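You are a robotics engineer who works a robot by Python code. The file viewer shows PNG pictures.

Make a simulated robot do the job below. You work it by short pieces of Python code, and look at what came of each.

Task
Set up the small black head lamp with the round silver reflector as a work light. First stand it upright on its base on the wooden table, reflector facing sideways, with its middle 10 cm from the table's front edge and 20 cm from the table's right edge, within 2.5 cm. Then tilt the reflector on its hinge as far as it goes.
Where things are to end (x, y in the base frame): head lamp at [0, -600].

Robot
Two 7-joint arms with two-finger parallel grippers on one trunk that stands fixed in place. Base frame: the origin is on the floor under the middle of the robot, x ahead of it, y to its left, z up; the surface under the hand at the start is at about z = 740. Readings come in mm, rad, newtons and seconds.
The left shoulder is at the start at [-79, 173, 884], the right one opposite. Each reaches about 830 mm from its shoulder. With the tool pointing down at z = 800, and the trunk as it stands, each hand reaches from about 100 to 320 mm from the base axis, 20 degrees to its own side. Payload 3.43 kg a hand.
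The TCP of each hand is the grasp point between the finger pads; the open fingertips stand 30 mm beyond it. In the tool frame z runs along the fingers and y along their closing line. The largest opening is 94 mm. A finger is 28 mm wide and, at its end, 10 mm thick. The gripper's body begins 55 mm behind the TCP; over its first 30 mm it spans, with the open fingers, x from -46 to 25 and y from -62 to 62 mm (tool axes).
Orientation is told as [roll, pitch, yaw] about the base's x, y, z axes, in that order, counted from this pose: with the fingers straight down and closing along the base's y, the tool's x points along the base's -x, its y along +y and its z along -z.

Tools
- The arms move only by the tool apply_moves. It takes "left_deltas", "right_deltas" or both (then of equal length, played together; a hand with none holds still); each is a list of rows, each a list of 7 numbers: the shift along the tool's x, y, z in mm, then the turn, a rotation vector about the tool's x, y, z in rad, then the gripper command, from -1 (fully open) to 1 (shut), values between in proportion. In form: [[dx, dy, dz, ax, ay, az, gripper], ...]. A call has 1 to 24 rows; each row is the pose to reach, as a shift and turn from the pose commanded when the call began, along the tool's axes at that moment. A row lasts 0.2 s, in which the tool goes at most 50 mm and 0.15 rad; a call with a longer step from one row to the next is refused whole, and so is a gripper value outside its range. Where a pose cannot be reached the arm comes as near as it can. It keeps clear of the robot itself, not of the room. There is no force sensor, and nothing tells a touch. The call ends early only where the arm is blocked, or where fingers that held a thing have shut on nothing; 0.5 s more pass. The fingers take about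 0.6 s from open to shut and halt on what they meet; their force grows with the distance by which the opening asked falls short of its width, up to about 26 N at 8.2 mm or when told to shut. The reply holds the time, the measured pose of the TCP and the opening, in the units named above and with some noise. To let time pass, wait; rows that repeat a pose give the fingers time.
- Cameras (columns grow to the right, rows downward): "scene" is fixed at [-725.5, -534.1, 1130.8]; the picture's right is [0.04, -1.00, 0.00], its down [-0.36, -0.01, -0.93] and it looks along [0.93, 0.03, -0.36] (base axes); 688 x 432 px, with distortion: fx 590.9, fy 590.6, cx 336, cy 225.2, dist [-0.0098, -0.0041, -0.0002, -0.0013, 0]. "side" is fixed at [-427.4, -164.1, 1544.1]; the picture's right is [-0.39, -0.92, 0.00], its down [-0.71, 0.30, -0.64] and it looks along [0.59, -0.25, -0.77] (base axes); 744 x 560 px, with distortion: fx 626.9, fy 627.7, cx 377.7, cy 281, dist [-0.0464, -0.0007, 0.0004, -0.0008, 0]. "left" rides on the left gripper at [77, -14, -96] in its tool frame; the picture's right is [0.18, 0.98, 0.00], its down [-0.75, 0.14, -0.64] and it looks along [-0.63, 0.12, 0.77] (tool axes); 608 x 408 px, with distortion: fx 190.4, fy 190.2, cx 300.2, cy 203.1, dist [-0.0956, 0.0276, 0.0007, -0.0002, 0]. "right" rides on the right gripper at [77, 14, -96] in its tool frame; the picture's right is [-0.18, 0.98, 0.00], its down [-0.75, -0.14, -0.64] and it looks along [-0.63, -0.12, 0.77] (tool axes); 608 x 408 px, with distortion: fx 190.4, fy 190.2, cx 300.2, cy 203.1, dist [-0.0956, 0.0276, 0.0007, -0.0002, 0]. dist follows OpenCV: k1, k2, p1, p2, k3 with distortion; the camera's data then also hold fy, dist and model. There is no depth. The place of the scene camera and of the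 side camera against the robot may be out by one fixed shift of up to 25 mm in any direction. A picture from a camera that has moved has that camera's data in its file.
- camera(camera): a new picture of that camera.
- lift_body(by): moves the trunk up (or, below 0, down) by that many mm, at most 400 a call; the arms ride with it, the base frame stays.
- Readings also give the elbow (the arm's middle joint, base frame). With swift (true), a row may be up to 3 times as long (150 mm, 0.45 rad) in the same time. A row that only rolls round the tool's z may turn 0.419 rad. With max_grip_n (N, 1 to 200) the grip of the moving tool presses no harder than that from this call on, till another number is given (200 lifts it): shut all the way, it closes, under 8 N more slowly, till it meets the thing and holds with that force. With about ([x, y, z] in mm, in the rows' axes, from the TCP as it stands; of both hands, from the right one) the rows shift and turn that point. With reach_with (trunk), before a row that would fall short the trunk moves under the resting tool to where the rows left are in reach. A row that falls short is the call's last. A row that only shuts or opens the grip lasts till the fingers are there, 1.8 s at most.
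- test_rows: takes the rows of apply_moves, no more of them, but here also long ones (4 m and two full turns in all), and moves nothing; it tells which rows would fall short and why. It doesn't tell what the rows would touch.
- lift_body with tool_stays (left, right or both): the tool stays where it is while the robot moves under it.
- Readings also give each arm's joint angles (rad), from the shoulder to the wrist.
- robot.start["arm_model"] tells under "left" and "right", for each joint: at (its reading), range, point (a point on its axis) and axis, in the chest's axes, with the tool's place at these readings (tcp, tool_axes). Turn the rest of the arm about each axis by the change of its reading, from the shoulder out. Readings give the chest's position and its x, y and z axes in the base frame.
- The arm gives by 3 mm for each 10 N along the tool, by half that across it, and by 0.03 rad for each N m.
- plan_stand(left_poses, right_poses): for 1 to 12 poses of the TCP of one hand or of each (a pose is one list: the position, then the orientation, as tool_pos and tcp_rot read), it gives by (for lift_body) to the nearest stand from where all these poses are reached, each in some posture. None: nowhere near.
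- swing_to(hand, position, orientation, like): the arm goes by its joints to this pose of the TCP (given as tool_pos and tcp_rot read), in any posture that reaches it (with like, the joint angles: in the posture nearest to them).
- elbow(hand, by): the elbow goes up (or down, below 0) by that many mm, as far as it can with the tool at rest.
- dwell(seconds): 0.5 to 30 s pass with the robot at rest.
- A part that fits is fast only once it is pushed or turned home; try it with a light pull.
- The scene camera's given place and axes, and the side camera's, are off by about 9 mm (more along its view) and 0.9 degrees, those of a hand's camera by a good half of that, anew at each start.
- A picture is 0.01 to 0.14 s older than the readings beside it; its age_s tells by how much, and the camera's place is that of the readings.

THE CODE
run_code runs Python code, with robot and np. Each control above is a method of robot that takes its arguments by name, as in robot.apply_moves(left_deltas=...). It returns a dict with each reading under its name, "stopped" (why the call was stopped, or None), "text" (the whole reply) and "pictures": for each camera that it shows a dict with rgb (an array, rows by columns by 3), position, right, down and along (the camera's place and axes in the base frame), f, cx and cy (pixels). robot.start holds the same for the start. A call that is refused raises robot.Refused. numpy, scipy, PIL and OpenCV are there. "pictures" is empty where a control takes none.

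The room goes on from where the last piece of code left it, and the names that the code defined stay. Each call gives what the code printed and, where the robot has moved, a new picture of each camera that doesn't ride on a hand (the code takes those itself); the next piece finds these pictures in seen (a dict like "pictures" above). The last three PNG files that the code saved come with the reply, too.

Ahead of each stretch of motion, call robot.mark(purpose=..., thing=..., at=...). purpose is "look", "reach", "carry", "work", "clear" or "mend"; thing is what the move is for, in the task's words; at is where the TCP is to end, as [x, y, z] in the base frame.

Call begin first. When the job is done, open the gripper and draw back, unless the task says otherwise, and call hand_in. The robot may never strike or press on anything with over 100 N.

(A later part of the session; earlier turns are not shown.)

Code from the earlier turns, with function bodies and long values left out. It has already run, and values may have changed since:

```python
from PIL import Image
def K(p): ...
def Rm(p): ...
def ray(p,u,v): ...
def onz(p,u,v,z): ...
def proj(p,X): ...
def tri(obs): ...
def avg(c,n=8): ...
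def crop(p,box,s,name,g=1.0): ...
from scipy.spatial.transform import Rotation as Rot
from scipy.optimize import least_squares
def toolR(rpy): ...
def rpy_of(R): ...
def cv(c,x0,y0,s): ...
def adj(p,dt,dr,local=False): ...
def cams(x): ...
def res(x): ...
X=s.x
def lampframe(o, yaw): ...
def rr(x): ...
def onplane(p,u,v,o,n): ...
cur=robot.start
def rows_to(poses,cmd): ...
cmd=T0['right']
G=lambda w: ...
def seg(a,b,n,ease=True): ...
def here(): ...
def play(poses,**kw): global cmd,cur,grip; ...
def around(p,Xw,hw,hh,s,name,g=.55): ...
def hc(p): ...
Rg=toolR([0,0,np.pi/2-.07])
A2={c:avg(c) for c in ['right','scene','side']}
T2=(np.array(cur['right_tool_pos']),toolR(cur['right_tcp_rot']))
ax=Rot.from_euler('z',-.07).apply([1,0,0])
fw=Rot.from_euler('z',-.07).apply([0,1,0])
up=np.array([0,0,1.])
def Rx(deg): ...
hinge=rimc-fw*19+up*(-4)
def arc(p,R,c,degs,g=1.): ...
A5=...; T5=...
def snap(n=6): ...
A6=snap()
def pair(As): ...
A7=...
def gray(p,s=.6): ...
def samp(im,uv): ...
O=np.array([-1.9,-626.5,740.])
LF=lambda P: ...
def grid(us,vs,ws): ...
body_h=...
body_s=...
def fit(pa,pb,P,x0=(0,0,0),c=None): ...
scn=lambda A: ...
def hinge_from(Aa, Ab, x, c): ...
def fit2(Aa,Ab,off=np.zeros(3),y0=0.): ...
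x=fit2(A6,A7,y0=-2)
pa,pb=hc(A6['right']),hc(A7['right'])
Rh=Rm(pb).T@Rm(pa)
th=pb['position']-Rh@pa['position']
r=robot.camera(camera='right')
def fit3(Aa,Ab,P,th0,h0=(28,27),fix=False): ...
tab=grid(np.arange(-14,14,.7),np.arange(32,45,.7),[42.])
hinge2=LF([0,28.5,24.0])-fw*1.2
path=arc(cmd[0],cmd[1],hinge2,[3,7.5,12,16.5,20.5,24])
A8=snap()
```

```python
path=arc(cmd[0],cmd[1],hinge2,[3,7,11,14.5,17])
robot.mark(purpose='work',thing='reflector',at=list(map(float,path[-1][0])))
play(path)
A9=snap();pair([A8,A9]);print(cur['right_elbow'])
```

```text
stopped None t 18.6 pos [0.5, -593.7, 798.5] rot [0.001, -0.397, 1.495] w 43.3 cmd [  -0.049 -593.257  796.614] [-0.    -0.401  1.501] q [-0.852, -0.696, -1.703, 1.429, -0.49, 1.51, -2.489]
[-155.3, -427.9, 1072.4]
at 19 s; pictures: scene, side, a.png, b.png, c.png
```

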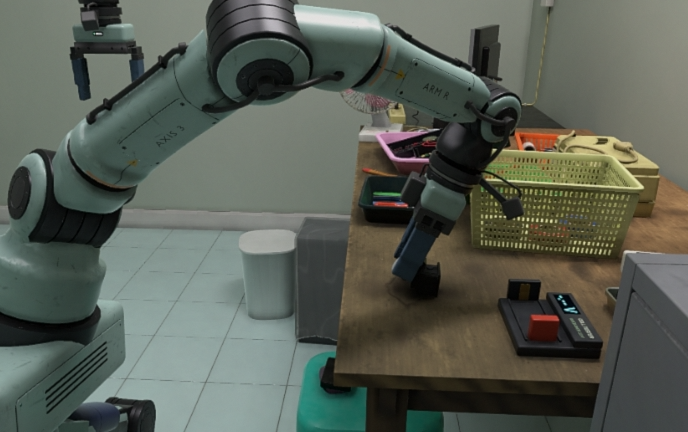

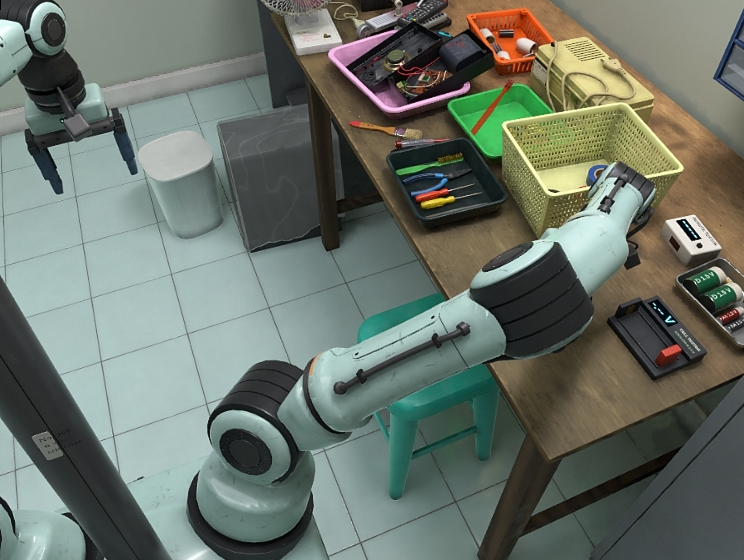

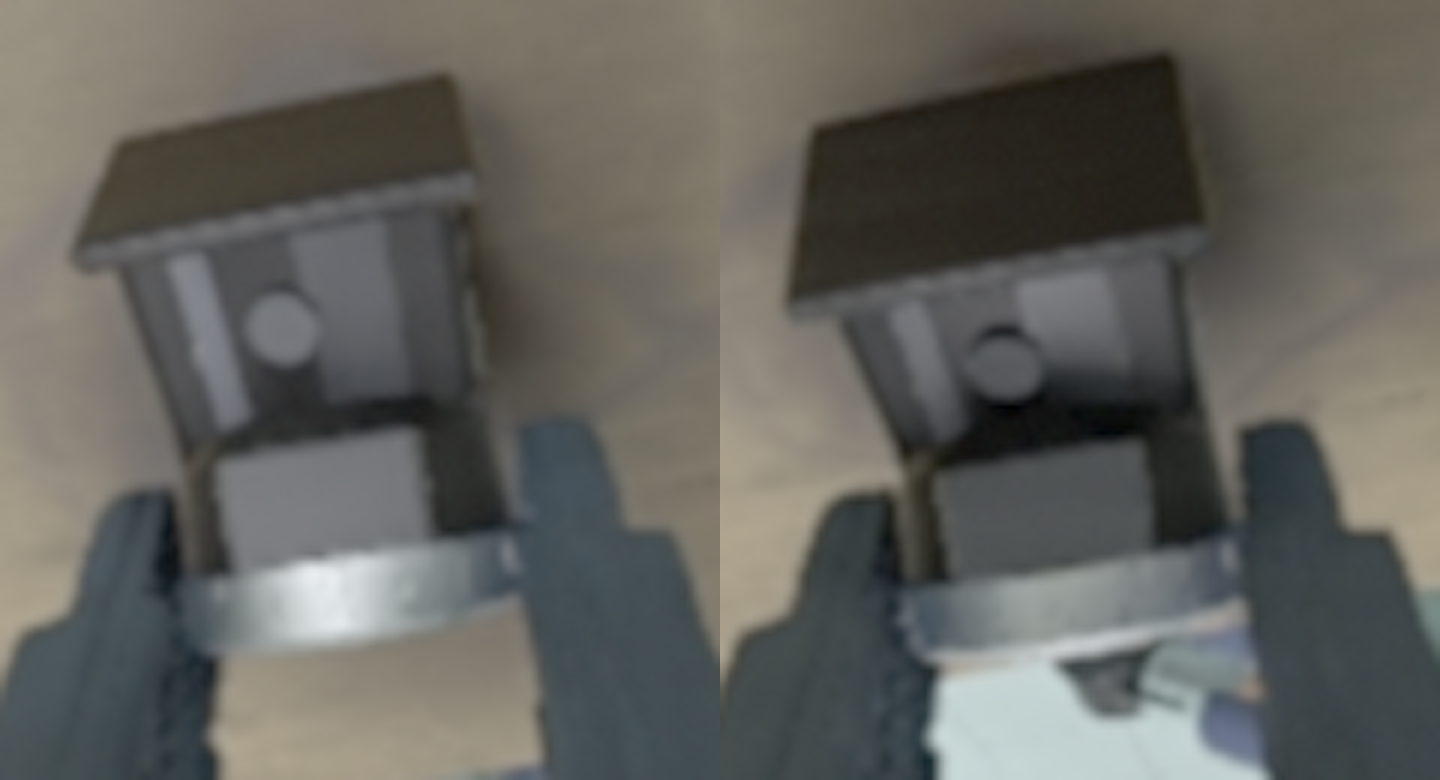

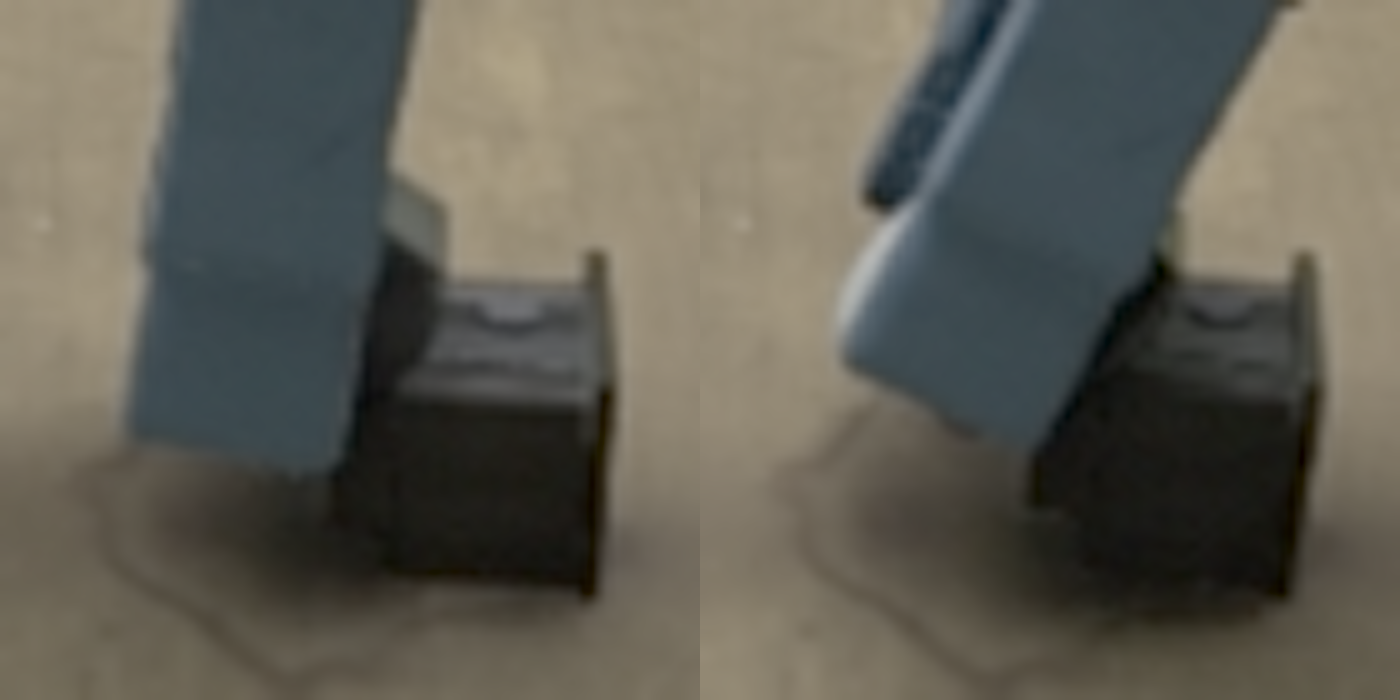

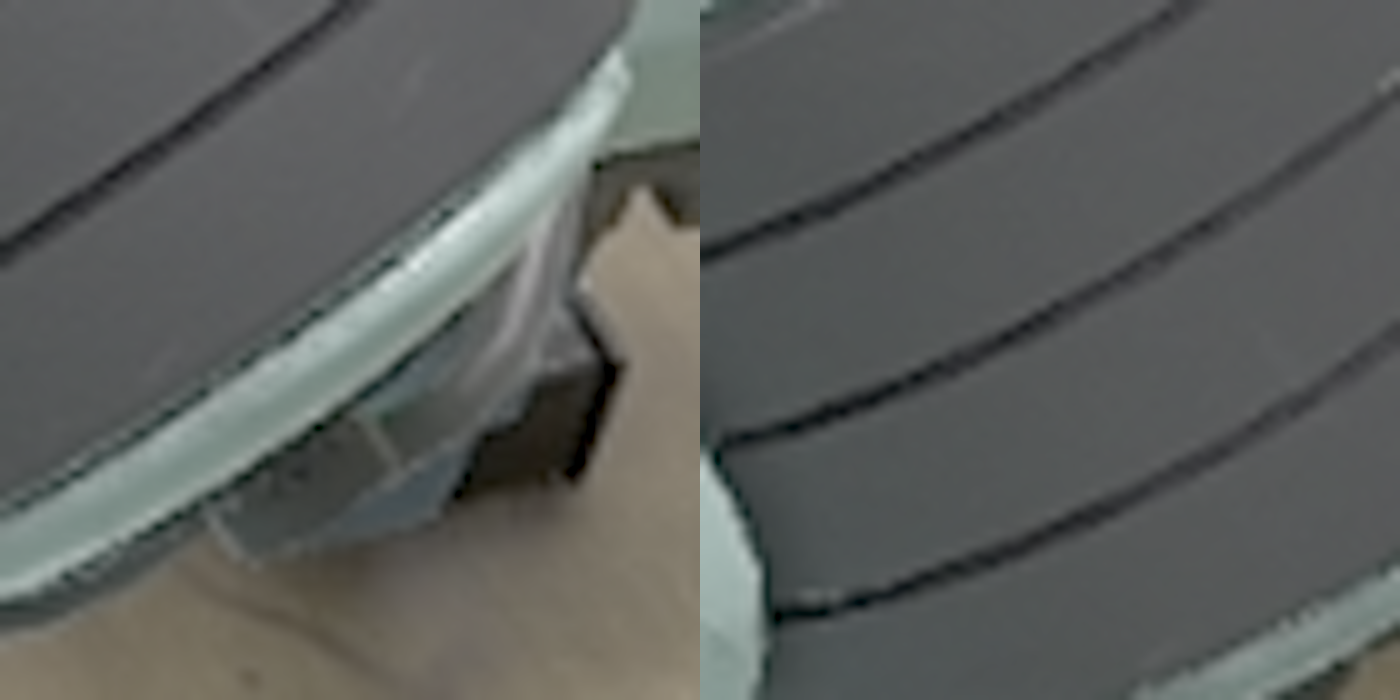

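```python
hp=cv('h',237,83,6)
# plate corners (rear face) seen by the hand camera and by the scene camera
def platefit(A,hobs,sobs):
    Pm=np.array([[-21,-1.6,0],[21,-1.6,0],[-21,-1.6,30.7],[21,-1.6,30.7],[2.3,12.2,30.]])
    ph=hc(A['right'])
    def f(x):
        W=O+x[:3]+(LF(Pm)-O)@Rx(x[3]).T@Rot.from_euler('z',x[4]).as_matrix().T
        return (proj(ph,W)-np.array([hp(*o)[1:] for o in hobs])).ravel()
    s=least_squares(f,np.zeros(5));return s.x,np.abs(s.fun).max()
print('36',platefit(A8,[(450,73),(120,142),(476,168),(73,250),(282,328)],None))
print('53',platefit(A9,[(450,53),(93,130),(486,222),(66,305),(284,368)],None))
# slip of the reflector in the pads, about the rim contact
ha=hc(A6['right']);P=grid(np.arange(-8,8,.7),np.arange(31,48,.5),[42.])
for nm,A in (('12',A7),('36',A8),('53',A9)):
    g=gray(A['right']);prof=samp(g,proj(ha,P)).reshape(-1,len(np.arange(-8,8,.7))).mean(1);d=np.gradient(prof)[:16]
    w=np.clip(d-d.max()*.4,0,None);print(nm,'tab rear edge at v=',(w*np.arange(31,39,.5)).sum()/w.sum())
Image.fromarray(np.hstack([crop(A['scene'],(400,255,448,305),14,None,.4) for A in (A8,A9)])).save('a.png')
```

```text
36 (array([-1.344, -1.345, -0.033, -0.833,  0.005]), np.float64(0.441639463935644))
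53 (array([-0.564, -0.878,  0.456,  3.252,  0.006]), np.float64(0.39799626557771717))
12 tab rear edge at v= 32.540062084891666
36 tab rear edge at v= 32.13179163971994
53 tab rear edge at v= 33.39963660768077
at 19 s; pictures: a.png
```

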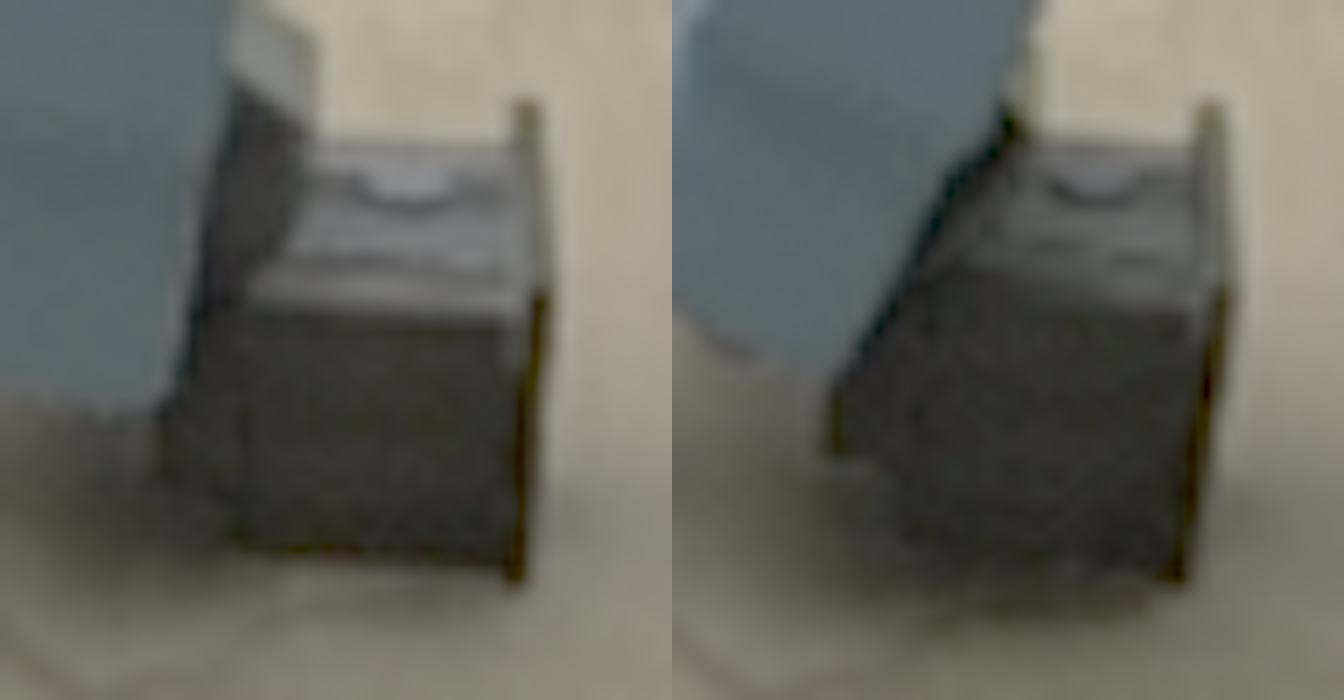

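```python
p,R=cmd
mid=(p-R[:,2]*30+up*15,R,G(80));end=(np.array([0,-590,915.]),Rg,-1.)
path=[(p,R,G(44)),(p,R,G(48)),(p,R,G(66))]+seg((p,R,G(66)),mid,2,False)+seg(mid,end,4,False)
robot.mark(purpose='clear',thing='head lamp',at=[0,-590,915])
play(path)
A10=snap(8)
around(A10['right'],[0,-605,765],40,40,12,'a.png')
crop(A10['scene'],(385,238,455,308),14,'b.png',.5)
crop(A10['side'],(500,280,570,350),12,'c.png',.55);
```

```text
stopped None t 21.4 pos [-1.0, -590.8, 914.7] rot [0.003, 0.003, 1.498] w 93.6 cmd [   0. -590.  915.] [0.    0.    1.501] q [-0.213, -0.45, -1.162, 1.593, -0.447, 1.325, -2.508]
a.png origin 257 74 scale 12
at 21 s; pictures: scene, side, a.png, b.png, c.png
```

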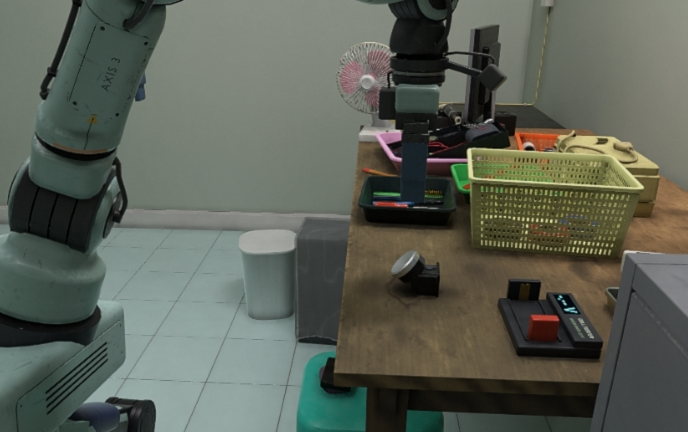

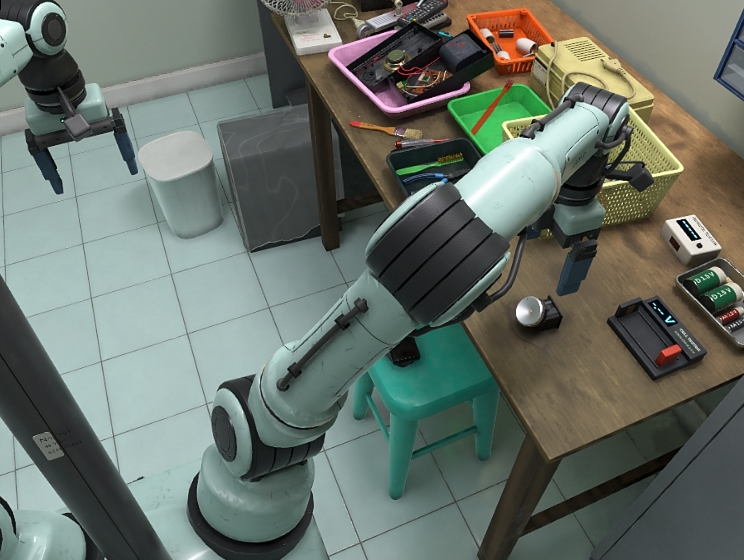

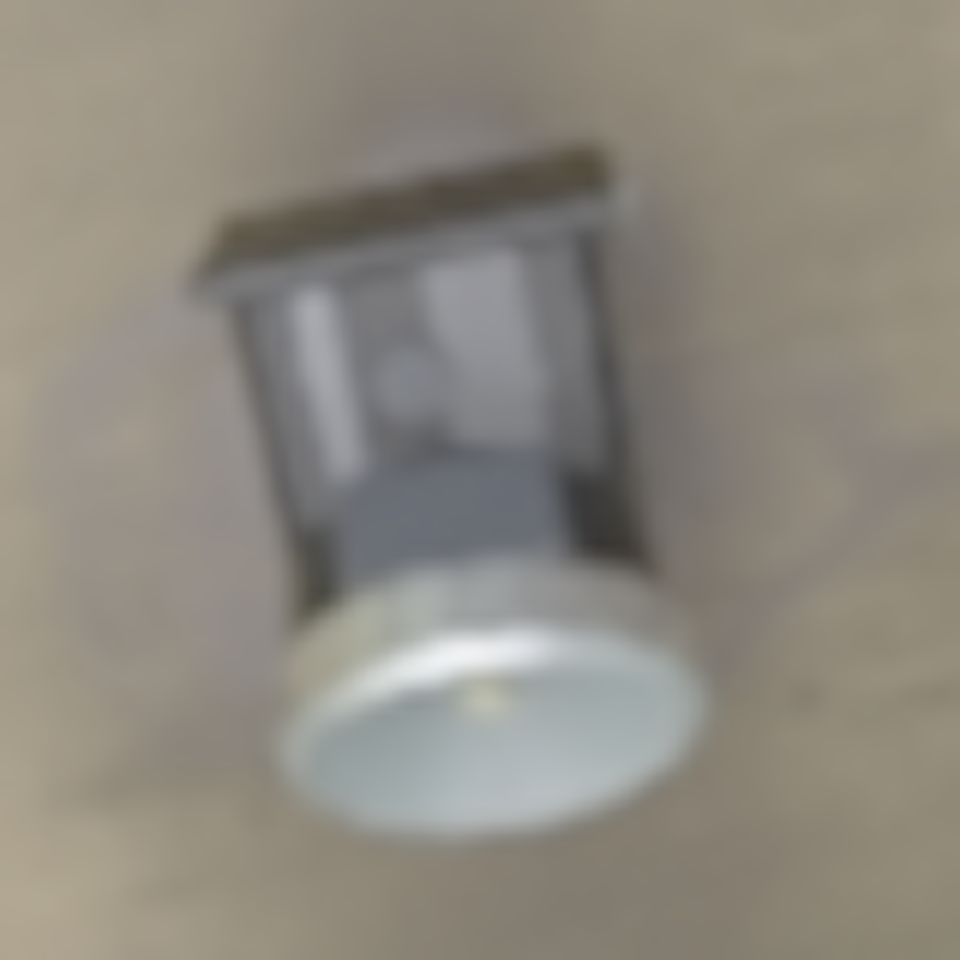

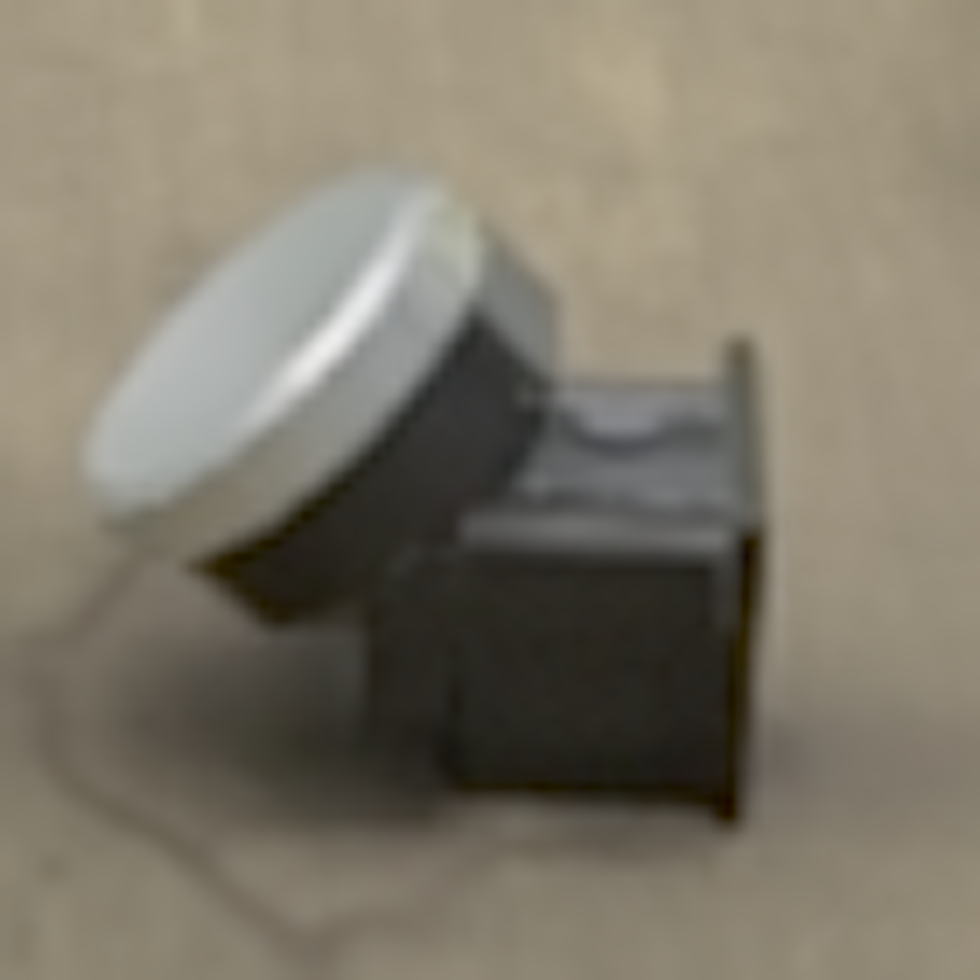

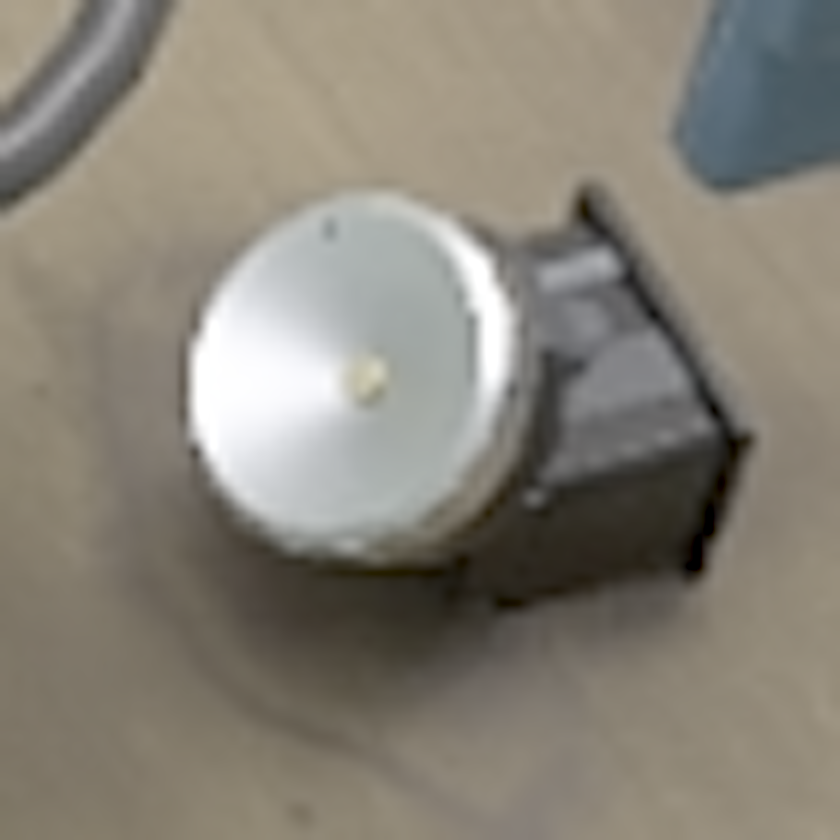

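```python
import time
CC={'scene':scn(A10),'side':adj(A10['side'],X[6:9]+X[18:21],X[9:12]),'right':hc(A10['right'])}
a=cv('scene',385,238,14);b=cv('side',500,280,12);h=cv('right',257,74,12)
rim=[a(85,460),a(140,350),a(250,235),a(390,168),a(420,230),a(330,365),a(200,475),a(120,510),b(188,390),b(250,240),b(370,190),b(480,250),b(515,350),b(450,490),b(330,550),b(230,495)]
def rr(x):
    t=np.linspace(0,2*np.pi,1440)
    Pn=(np.outer(np.cos(t),ax)+np.outer(np.sin(t),Rx(x[3])@up))*x[4]+x[:3]
    return [np.min(np.linalg.norm(proj(CC[c],Pn)-[u,v],axis=1)) for c,u,v in rim]
s=least_squares(rr,[0,-582,780,45,22]);print('rim centre, tilt, radius',s.x,np.abs(s.fun).max())
pn=tri([(CC[c],u,v) for c,u,v in (a(748,528),b(742,437),h(622,198))])[0];pf=tri([(CC[c],u,v) for c,u,v in (a(740,342),b(590,188),h(200,283))])[0]
print(pn,pf,'middle',(pn+pf)/2+fw*27)
time.sleep(3)
B=avg('scene',8)
print('change',np.abs(B['rgbf']-A10['scene']['rgbf'])[248:298,388:442].mean())
Image.fromarray(np.hstack([crop(q,(385,238,455,308),9,None,.5) for q in (A10['scene'],B)])).save('a.png')
```

```text
rim centre, tilt, radius [   1.975 -583.494  778.203   45.017   22.784] 0.7367337263329442
[ -22.824 -628.038  770.885] [  18.384 -631.43   771.313] middle [  -0.331 -602.8    771.099]
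change 0.30570987654320986
at 21 s; pictures: a.png
```

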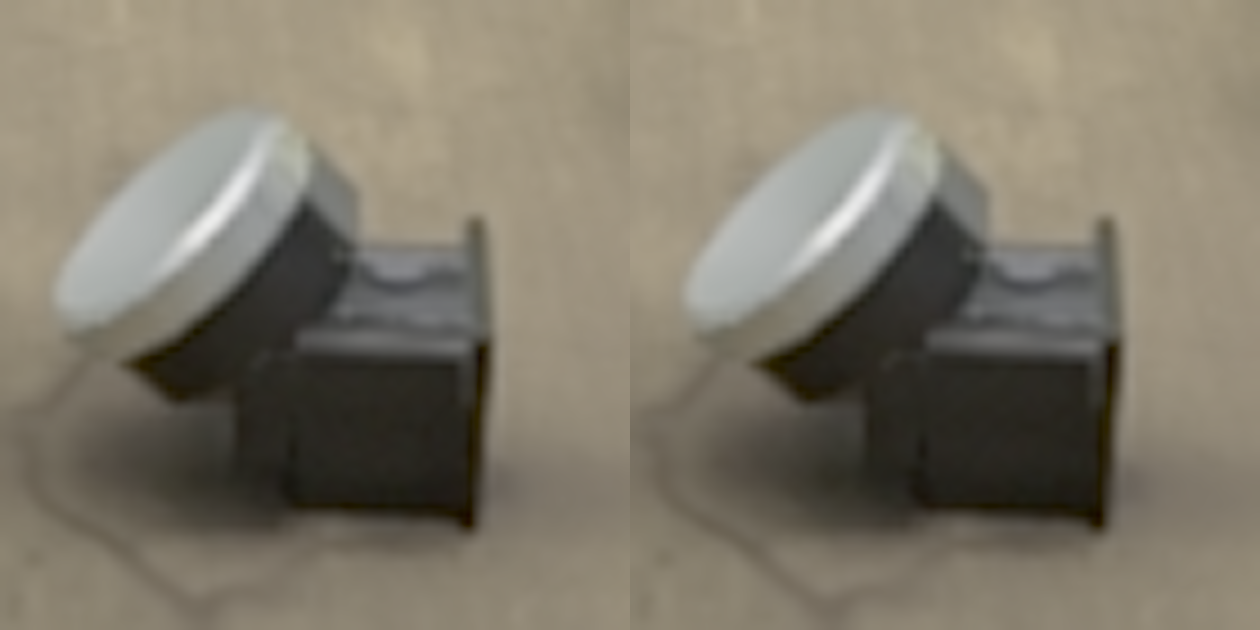

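Request:
hand_in()

```text
Handed in.
```

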